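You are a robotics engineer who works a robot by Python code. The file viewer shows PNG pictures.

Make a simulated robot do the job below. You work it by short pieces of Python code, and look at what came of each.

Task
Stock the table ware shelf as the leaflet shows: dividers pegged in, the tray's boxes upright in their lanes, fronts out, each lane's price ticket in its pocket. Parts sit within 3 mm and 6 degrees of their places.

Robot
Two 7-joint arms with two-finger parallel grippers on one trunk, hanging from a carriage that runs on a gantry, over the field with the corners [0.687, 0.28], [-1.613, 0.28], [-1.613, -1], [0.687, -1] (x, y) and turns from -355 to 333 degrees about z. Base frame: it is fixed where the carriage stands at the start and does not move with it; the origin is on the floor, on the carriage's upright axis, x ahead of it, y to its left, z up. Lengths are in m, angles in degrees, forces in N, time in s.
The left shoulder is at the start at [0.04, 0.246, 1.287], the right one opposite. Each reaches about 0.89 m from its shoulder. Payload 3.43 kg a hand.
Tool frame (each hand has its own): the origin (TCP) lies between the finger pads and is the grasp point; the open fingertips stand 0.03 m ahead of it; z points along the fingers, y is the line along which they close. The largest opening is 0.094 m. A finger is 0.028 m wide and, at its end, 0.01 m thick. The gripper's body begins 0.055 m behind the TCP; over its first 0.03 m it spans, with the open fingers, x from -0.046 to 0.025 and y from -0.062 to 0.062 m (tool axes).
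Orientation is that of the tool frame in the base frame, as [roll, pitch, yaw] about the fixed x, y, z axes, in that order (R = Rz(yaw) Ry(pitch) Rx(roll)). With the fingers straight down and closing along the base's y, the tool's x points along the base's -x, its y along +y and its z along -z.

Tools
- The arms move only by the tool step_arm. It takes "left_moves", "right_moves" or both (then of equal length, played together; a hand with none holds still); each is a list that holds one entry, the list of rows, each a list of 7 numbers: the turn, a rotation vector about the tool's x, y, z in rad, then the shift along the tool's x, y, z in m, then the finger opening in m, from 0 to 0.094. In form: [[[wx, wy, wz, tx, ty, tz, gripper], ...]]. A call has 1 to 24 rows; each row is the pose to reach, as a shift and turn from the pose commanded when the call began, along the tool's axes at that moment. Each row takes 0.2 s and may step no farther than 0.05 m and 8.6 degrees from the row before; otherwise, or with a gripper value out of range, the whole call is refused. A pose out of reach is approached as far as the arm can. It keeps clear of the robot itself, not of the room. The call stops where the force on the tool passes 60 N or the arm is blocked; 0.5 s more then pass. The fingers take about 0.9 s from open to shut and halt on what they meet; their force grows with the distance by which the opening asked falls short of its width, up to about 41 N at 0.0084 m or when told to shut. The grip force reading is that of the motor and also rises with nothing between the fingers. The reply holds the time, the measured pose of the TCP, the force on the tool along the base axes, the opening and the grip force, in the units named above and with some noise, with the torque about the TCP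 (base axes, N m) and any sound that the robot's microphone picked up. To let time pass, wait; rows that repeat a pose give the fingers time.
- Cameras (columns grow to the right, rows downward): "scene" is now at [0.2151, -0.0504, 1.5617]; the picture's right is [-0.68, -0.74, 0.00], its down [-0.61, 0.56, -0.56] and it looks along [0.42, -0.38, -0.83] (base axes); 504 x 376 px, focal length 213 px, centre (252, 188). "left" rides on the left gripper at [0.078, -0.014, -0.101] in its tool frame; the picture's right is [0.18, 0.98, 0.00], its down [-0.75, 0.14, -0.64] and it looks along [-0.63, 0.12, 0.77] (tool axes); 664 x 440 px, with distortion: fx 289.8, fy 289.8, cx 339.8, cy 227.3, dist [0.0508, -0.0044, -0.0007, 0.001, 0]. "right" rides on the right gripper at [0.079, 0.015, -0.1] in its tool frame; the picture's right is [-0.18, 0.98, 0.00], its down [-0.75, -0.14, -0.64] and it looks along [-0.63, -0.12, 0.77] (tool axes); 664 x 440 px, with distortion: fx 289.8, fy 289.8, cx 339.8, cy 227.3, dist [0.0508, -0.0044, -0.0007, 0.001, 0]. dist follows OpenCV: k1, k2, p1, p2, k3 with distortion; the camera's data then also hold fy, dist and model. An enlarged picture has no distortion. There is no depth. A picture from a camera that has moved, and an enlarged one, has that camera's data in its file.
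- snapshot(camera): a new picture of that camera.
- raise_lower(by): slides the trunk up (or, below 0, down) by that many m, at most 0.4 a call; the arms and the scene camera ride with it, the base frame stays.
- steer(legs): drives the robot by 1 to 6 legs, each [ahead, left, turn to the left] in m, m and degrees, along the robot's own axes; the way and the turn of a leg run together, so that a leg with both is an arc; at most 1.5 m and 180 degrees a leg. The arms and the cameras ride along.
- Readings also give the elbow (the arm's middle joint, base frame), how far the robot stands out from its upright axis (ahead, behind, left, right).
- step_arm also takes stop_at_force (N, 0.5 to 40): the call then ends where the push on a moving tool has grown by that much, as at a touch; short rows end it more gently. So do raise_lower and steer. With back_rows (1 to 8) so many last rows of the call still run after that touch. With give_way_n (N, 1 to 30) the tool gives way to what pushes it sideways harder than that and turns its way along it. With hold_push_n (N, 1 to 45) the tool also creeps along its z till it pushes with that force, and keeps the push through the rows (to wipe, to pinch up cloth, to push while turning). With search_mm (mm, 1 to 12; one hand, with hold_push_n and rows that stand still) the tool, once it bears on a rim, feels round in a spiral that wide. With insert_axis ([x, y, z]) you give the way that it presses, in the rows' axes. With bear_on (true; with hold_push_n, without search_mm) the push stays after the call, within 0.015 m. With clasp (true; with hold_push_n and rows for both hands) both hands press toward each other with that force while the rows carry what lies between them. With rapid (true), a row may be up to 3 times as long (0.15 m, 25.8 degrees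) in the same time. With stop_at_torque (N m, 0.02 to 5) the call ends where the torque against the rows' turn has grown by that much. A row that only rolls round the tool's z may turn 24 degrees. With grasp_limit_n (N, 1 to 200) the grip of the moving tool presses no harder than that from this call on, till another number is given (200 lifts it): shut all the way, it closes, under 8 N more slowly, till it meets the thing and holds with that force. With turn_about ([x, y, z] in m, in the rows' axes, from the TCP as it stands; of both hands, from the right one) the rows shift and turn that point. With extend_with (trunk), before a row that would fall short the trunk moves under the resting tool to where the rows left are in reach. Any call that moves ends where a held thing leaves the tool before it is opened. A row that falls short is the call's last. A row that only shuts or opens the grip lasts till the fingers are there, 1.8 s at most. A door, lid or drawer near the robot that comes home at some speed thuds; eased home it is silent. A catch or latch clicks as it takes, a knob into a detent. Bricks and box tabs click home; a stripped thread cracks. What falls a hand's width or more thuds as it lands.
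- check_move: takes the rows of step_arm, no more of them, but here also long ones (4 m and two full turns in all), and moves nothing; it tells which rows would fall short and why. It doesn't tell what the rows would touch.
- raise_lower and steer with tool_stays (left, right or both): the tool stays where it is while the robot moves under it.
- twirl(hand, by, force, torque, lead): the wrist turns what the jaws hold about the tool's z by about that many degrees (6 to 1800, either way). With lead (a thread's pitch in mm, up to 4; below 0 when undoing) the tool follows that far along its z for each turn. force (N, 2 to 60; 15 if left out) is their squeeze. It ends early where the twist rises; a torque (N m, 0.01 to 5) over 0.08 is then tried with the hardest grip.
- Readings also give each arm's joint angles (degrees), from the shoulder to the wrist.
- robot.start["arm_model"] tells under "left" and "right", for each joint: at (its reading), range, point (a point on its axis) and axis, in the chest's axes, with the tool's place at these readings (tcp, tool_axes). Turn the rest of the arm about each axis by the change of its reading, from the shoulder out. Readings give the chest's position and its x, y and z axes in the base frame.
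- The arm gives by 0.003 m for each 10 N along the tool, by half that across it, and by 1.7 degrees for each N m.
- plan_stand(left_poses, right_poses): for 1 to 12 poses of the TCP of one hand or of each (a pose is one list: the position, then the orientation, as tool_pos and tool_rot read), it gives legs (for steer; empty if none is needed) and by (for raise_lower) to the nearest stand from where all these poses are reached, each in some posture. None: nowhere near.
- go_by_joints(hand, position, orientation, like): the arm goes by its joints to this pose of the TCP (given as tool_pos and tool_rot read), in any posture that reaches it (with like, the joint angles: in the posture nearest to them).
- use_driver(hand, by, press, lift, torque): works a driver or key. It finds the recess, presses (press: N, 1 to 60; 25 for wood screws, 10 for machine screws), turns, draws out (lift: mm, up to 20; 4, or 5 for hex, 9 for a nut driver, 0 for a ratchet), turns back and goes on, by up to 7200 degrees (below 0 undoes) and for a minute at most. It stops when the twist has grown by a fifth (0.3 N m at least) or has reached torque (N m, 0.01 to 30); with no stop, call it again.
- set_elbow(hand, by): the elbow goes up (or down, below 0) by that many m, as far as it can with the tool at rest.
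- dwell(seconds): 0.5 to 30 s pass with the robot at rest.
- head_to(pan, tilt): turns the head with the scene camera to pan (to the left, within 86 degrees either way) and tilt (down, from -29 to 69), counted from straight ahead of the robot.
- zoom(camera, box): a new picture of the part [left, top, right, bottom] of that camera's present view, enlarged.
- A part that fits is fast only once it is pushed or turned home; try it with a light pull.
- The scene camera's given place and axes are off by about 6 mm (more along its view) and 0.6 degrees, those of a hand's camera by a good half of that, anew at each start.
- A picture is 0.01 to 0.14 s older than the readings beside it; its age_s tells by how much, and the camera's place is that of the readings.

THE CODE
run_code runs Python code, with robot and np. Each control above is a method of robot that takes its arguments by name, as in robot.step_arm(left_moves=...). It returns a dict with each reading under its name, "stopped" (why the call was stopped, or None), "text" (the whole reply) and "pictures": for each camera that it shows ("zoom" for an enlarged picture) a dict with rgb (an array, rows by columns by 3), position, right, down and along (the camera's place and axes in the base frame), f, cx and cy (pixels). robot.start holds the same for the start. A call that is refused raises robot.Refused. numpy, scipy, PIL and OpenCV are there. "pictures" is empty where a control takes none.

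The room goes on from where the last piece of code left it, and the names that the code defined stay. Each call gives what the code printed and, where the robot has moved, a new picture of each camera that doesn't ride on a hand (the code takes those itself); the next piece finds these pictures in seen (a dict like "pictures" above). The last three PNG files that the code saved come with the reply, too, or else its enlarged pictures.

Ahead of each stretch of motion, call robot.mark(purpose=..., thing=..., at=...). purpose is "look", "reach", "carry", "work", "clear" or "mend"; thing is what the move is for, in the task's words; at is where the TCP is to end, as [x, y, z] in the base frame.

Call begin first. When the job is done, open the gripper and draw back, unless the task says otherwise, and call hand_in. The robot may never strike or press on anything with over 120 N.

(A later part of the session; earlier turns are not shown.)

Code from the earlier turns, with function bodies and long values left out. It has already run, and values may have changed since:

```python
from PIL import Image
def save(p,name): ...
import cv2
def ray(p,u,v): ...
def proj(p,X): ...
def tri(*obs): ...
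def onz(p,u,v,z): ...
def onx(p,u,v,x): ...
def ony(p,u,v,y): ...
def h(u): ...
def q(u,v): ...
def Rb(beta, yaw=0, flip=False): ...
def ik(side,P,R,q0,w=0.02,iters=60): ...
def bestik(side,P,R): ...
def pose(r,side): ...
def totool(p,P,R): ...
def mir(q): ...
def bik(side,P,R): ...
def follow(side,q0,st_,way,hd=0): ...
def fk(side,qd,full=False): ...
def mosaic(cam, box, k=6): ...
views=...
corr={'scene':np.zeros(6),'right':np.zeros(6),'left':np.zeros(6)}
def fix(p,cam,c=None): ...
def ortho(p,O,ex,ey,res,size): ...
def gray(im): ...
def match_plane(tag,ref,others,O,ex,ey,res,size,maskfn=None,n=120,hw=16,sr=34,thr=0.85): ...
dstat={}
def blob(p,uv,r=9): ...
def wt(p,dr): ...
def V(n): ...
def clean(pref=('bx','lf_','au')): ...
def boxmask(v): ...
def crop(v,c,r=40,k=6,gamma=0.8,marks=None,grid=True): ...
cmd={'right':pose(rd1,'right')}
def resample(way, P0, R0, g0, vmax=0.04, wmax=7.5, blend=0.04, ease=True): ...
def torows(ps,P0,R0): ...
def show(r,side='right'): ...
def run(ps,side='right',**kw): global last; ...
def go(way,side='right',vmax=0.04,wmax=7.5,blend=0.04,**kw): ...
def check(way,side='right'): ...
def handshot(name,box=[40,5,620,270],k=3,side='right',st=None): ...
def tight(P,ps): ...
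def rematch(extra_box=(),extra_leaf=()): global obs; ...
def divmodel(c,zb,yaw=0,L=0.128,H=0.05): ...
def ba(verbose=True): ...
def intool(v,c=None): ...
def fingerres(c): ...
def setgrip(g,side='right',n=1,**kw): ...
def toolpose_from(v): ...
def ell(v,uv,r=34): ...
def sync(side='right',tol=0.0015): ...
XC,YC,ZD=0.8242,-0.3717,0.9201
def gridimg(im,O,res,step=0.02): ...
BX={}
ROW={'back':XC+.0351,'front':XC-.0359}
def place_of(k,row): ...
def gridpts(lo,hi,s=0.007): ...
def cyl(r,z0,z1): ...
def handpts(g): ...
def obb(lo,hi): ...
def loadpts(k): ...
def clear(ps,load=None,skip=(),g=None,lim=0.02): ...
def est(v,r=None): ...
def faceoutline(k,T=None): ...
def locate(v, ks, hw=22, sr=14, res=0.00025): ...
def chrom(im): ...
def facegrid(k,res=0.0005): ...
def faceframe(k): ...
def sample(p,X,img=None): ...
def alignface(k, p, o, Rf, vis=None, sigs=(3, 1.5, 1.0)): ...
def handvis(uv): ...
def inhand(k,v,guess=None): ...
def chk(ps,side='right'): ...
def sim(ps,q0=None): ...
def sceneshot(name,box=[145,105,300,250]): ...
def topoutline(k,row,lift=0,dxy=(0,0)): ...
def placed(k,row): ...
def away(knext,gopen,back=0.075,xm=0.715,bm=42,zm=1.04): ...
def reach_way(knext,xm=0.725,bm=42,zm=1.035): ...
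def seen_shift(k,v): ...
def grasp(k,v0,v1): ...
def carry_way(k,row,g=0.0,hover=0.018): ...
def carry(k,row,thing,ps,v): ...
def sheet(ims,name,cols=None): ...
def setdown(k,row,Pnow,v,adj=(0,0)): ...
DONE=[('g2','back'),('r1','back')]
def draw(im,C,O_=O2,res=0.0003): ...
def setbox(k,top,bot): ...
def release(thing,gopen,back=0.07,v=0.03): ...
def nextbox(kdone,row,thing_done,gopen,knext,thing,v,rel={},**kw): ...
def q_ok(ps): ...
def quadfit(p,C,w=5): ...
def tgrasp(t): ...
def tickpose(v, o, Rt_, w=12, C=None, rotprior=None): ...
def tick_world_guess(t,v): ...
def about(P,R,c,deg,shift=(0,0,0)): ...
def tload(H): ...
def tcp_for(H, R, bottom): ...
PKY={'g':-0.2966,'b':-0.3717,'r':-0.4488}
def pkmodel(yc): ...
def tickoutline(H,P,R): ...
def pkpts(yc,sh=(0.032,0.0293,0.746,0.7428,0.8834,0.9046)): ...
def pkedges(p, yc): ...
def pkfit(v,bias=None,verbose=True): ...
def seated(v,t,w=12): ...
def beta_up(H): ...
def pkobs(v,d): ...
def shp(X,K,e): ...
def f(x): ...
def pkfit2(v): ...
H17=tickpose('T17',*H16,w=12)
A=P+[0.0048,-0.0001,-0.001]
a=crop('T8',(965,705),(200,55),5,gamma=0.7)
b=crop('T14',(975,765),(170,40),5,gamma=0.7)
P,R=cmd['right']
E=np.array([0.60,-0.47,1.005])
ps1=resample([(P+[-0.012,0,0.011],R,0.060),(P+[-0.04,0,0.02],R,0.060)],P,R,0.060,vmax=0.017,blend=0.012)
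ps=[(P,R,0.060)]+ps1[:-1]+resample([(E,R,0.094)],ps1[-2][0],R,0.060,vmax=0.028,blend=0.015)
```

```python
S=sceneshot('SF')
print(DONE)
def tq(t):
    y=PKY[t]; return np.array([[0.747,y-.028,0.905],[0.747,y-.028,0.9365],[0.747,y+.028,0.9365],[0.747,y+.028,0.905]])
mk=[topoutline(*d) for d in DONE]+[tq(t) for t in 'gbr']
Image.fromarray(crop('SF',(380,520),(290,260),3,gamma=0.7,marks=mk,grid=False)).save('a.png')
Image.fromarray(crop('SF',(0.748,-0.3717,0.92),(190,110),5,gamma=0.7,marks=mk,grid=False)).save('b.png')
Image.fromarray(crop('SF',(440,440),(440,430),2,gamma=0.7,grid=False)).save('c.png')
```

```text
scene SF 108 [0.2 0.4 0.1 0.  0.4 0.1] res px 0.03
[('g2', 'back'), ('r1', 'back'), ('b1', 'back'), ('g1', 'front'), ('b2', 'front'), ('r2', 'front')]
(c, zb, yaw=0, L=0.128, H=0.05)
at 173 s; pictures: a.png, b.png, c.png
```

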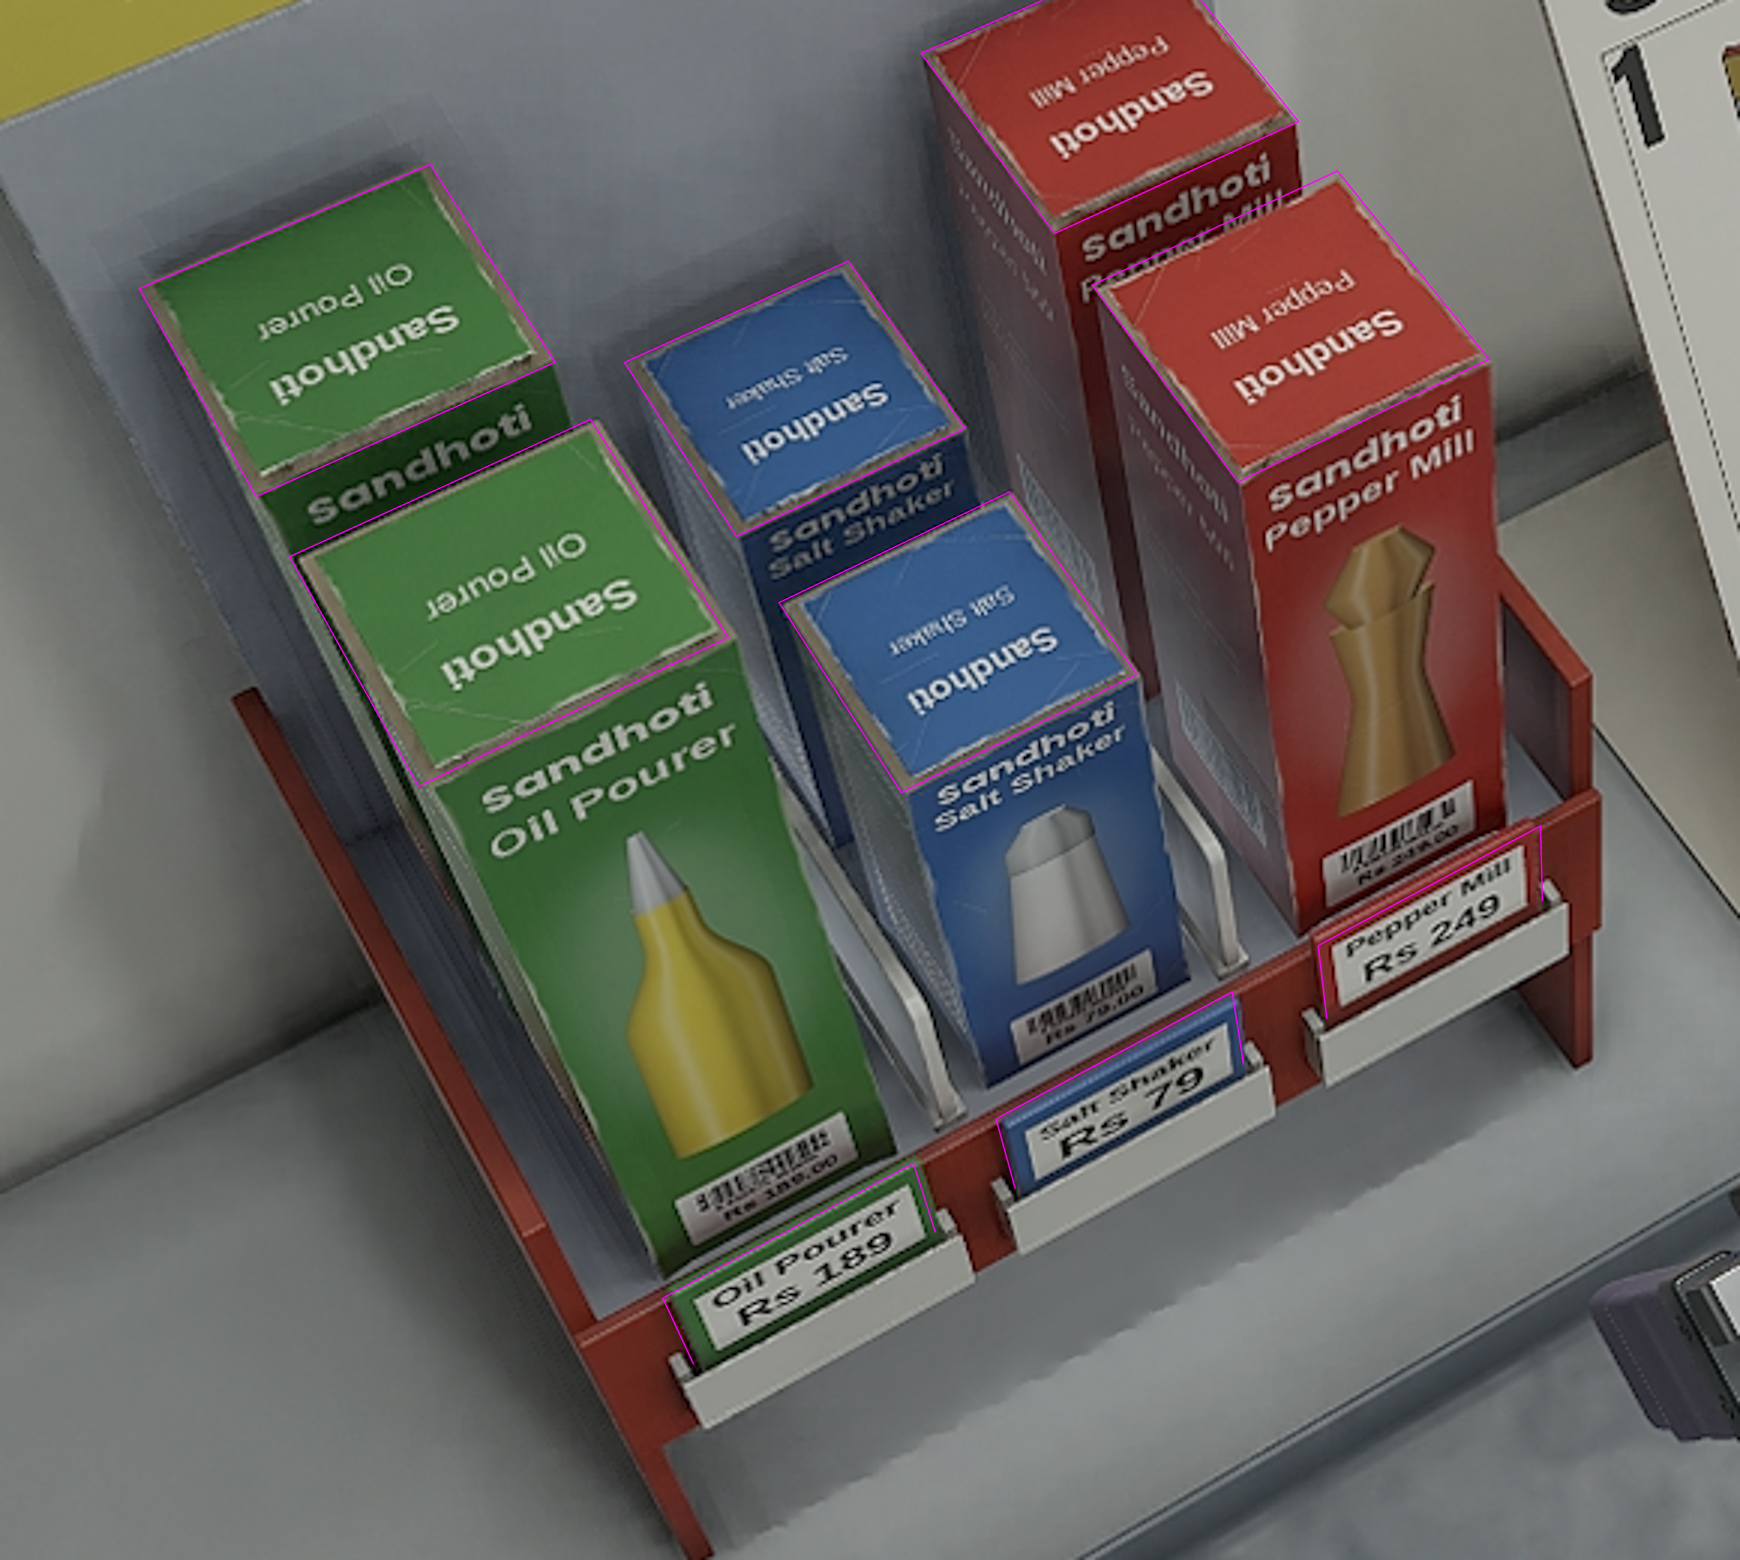

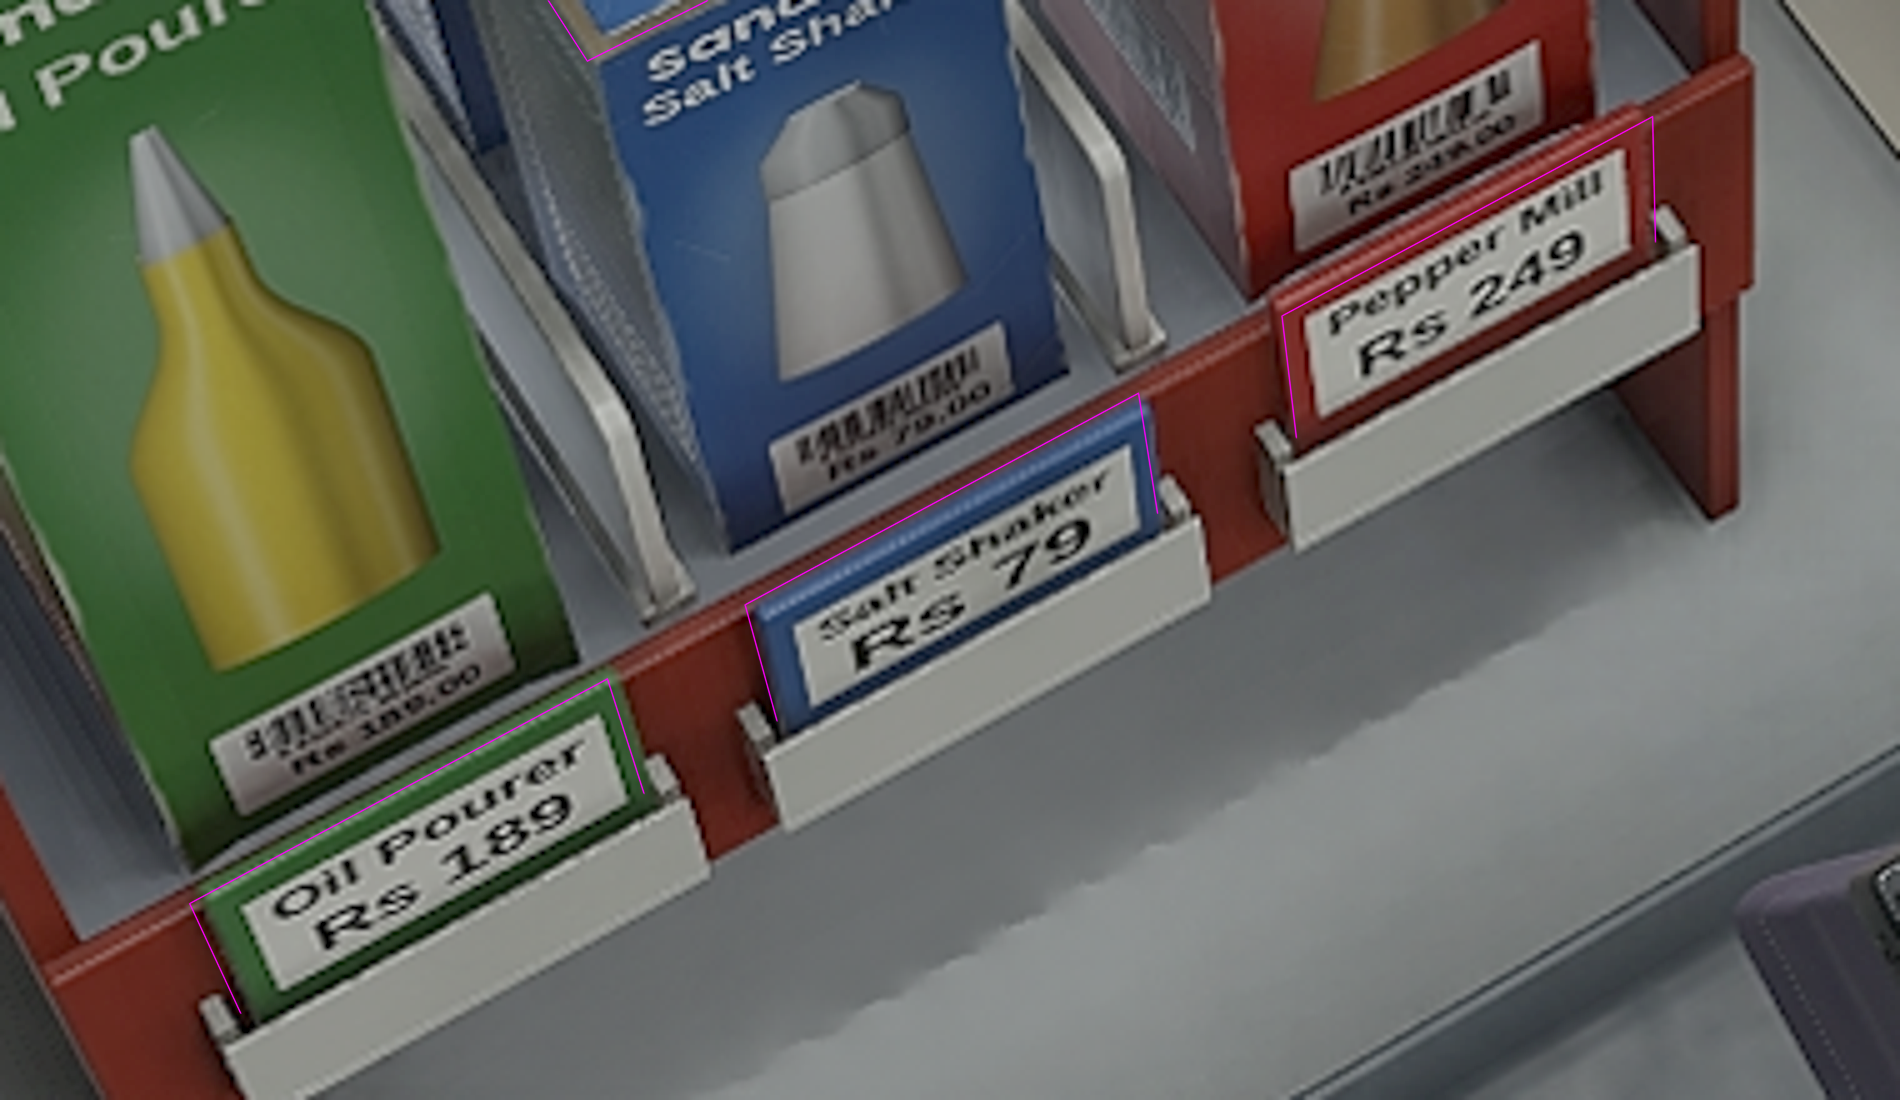

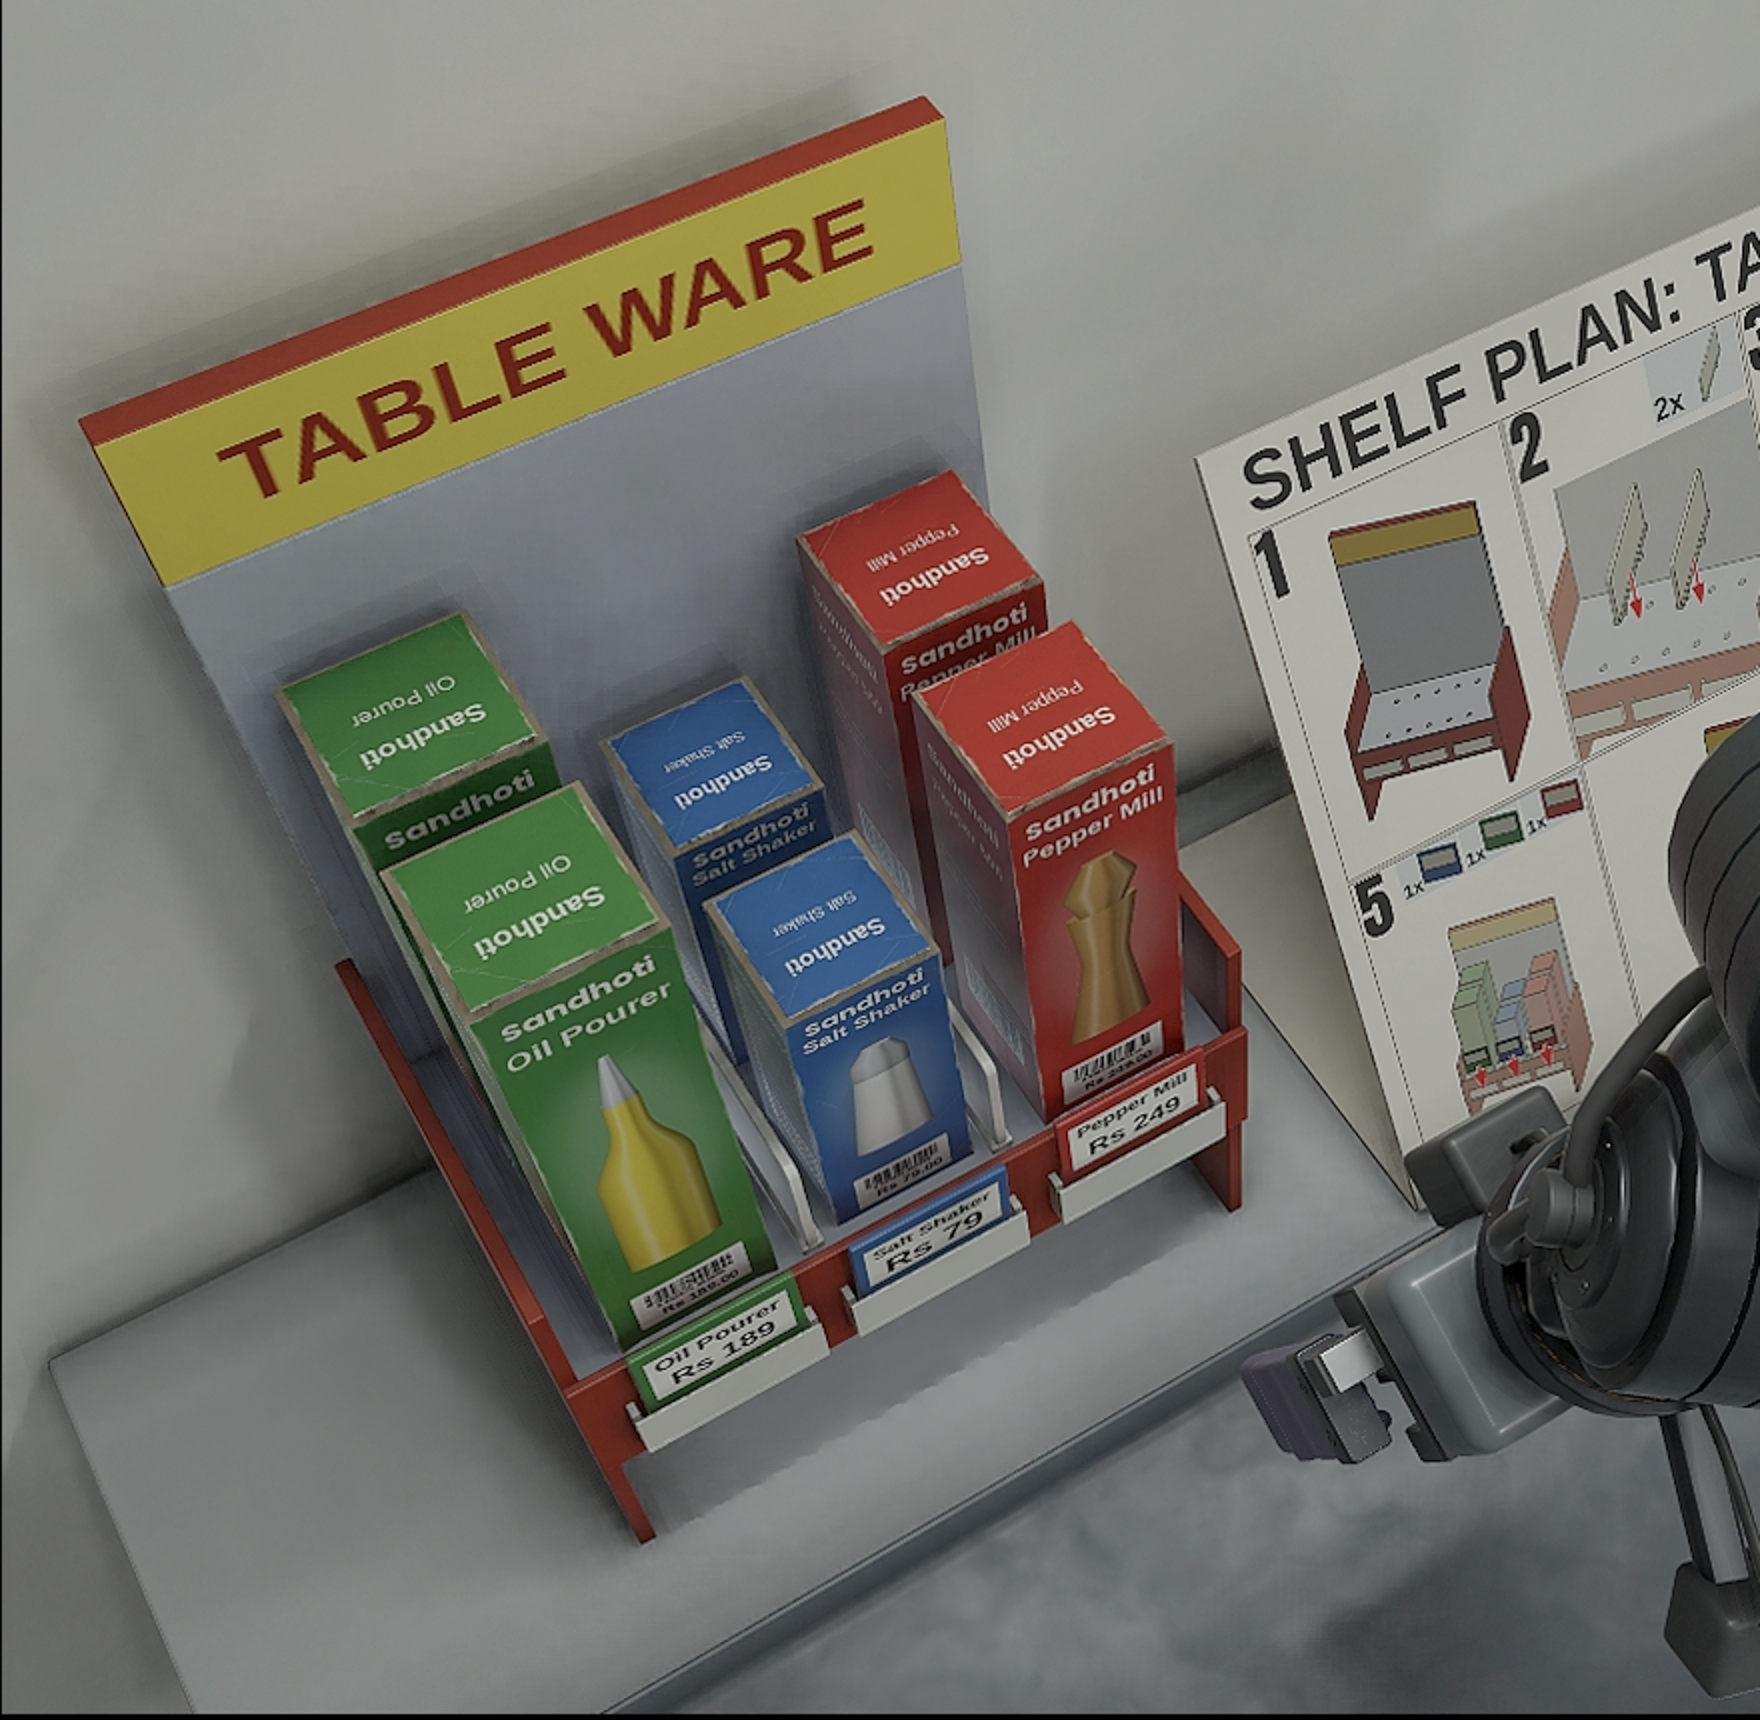

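```python
def topshift(v1,v2,k,row):
    b=BX[k]; z=ZD+b['L']; res=0.0002; n=340
    c=np.array([ROW[row],b['y'],z]); u=(np.arange(n)-n/2+.5)*res
    X=(c+np.stack([-u[:,None]*np.ones(n),-u[None,:]*np.ones((n,1)),np.zeros((n,n))],-1)).reshape(-1,3)
    ims=[]
    for v in(v1,v2):
        p=V(v); uv=(proj(p,X)-.5).astype(np.float32).reshape(n,n,2); ims.append(cv2.remap(np.asarray(p['rgb']),uv[...,0],uv[...,1],cv2.INTER_CUBIC))
    g=[cv2.cvtColor(i,cv2.COLOR_RGB2GRAY).astype(np.float32) for i in ims]
    mres=cv2.matchTemplate(g[1],g[0][60:-60,60:-60],cv2.TM_CCOEFF_NORMED); j=np.unravel_index(mres.argmax(),mres.shape)
    print(k,row,'moved since',v1,'mm',-(j[0]-60)*res*1000,-(j[1]-60)*res*1000,round(float(mres.max()),3))
    a=ims[1].copy(); h=(int(b['w']/2/res),int(b['d']/2/res)); cv2.rectangle(a,(n//2-h[0],n//2-h[1]),(n//2+h[0],n//2+h[1]),(255,0,255),1)
    return cv2.resize(a,None,fx=1.9,fy=1.9,interpolation=cv2.INTER_CUBIC)
T=[topshift('ST5','SF',*d) for d in DONE]
Image.fromarray(np.vstack([np.hstack([T[0],T[2],T[1]]),np.hstack(T[3:6])])).save('a.png')
now=robot.snapshot(camera='scene')['pictures']['scene']
old_=views['M1'][0]; print(old_['rgb'].shape)
z=robot.zoom(camera='scene',box=[140,90,392,340])['pictures']['zoom']; save(z,'b.png')
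def rect(v):
    res=0.001; xs=0.92-np.arange(520)*res; ys=-0.05-np.arange(1000)*res
    X=np.stack([xs[:,None]*np.ones(1000),ys[None]*np.ones((520,1)),np.full((520,1000),0.822)],-1).reshape(-1,3)
    p=V(v) if isinstance(v,str) else v; uv=(proj(p,X)-.5).astype(np.float32).reshape(520,1000,2); return cv2.remap(np.asarray(p['rgb']),uv[...,0],uv[...,1],cv2.INTER_CUBIC)
full=mosaic('scene',[140,100,392,345],3)
Image.fromarray(np.vstack([rect('M1'),rect(fix(full,'scene',corr['scene']+dstat['SF']))])).save('c.png')
```

```text
g2 back moved since ST5 mm 0.0 0.0 0.965
r1 back moved since ST5 mm 0.0 0.0 0.974
b1 back moved since ST5 mm 0.0 0.0 0.941
g1 front moved since ST5 mm 0.0 0.0 0.979
b2 front moved since ST5 mm 0.0 0.0 0.952
r2 front moved since ST5 mm 0.0 0.0 0.961
(1440, 1440, 3)
at 173 s; pictures: a.png, b.png, c.png
```

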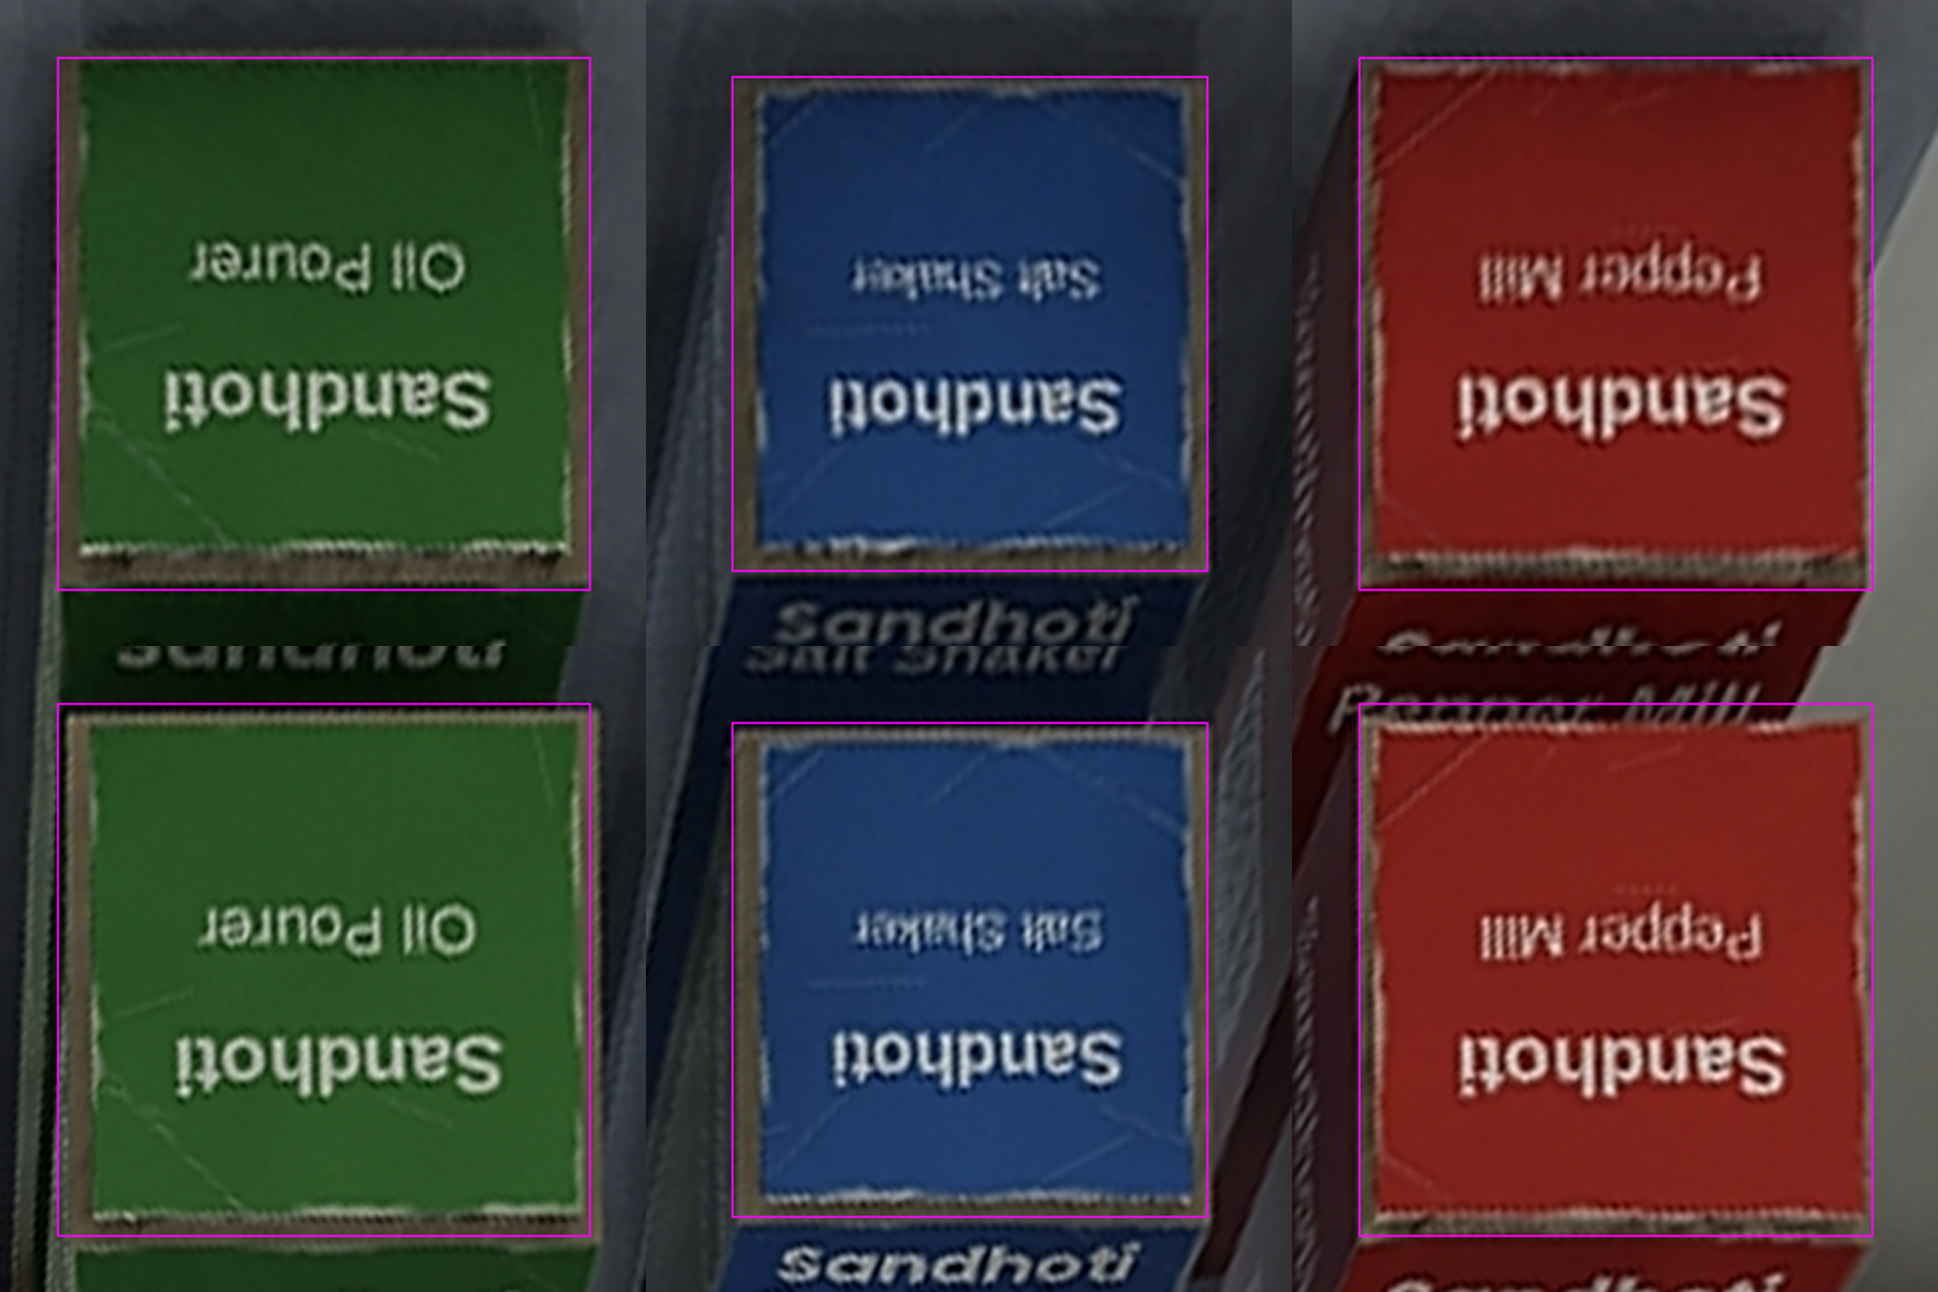

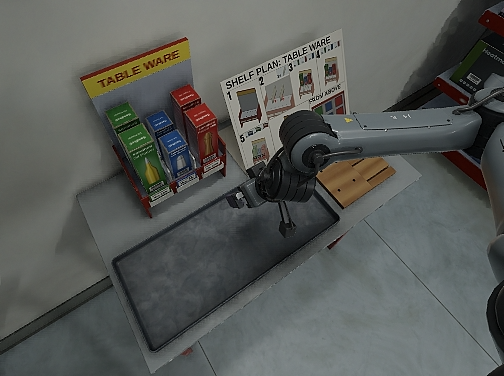

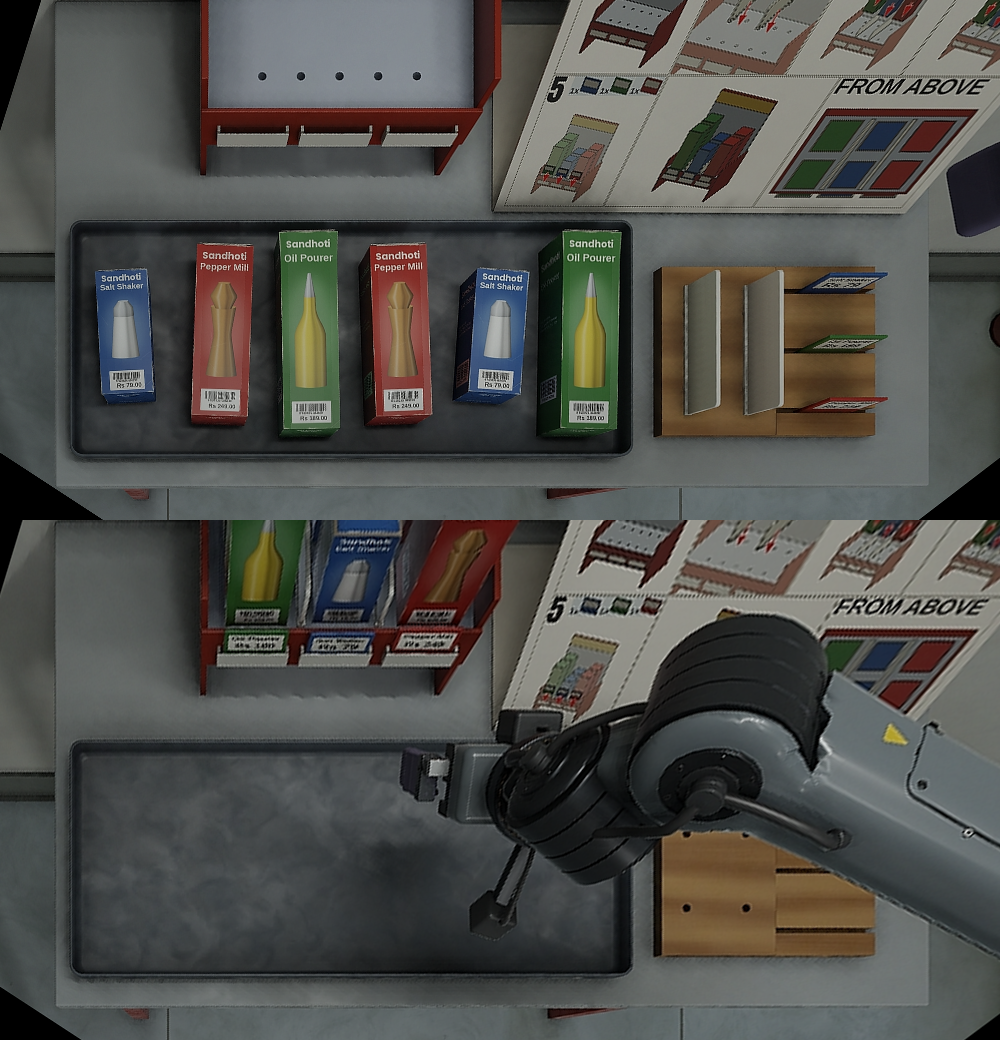

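Request:
hand_in()

```text
Handed in.
```

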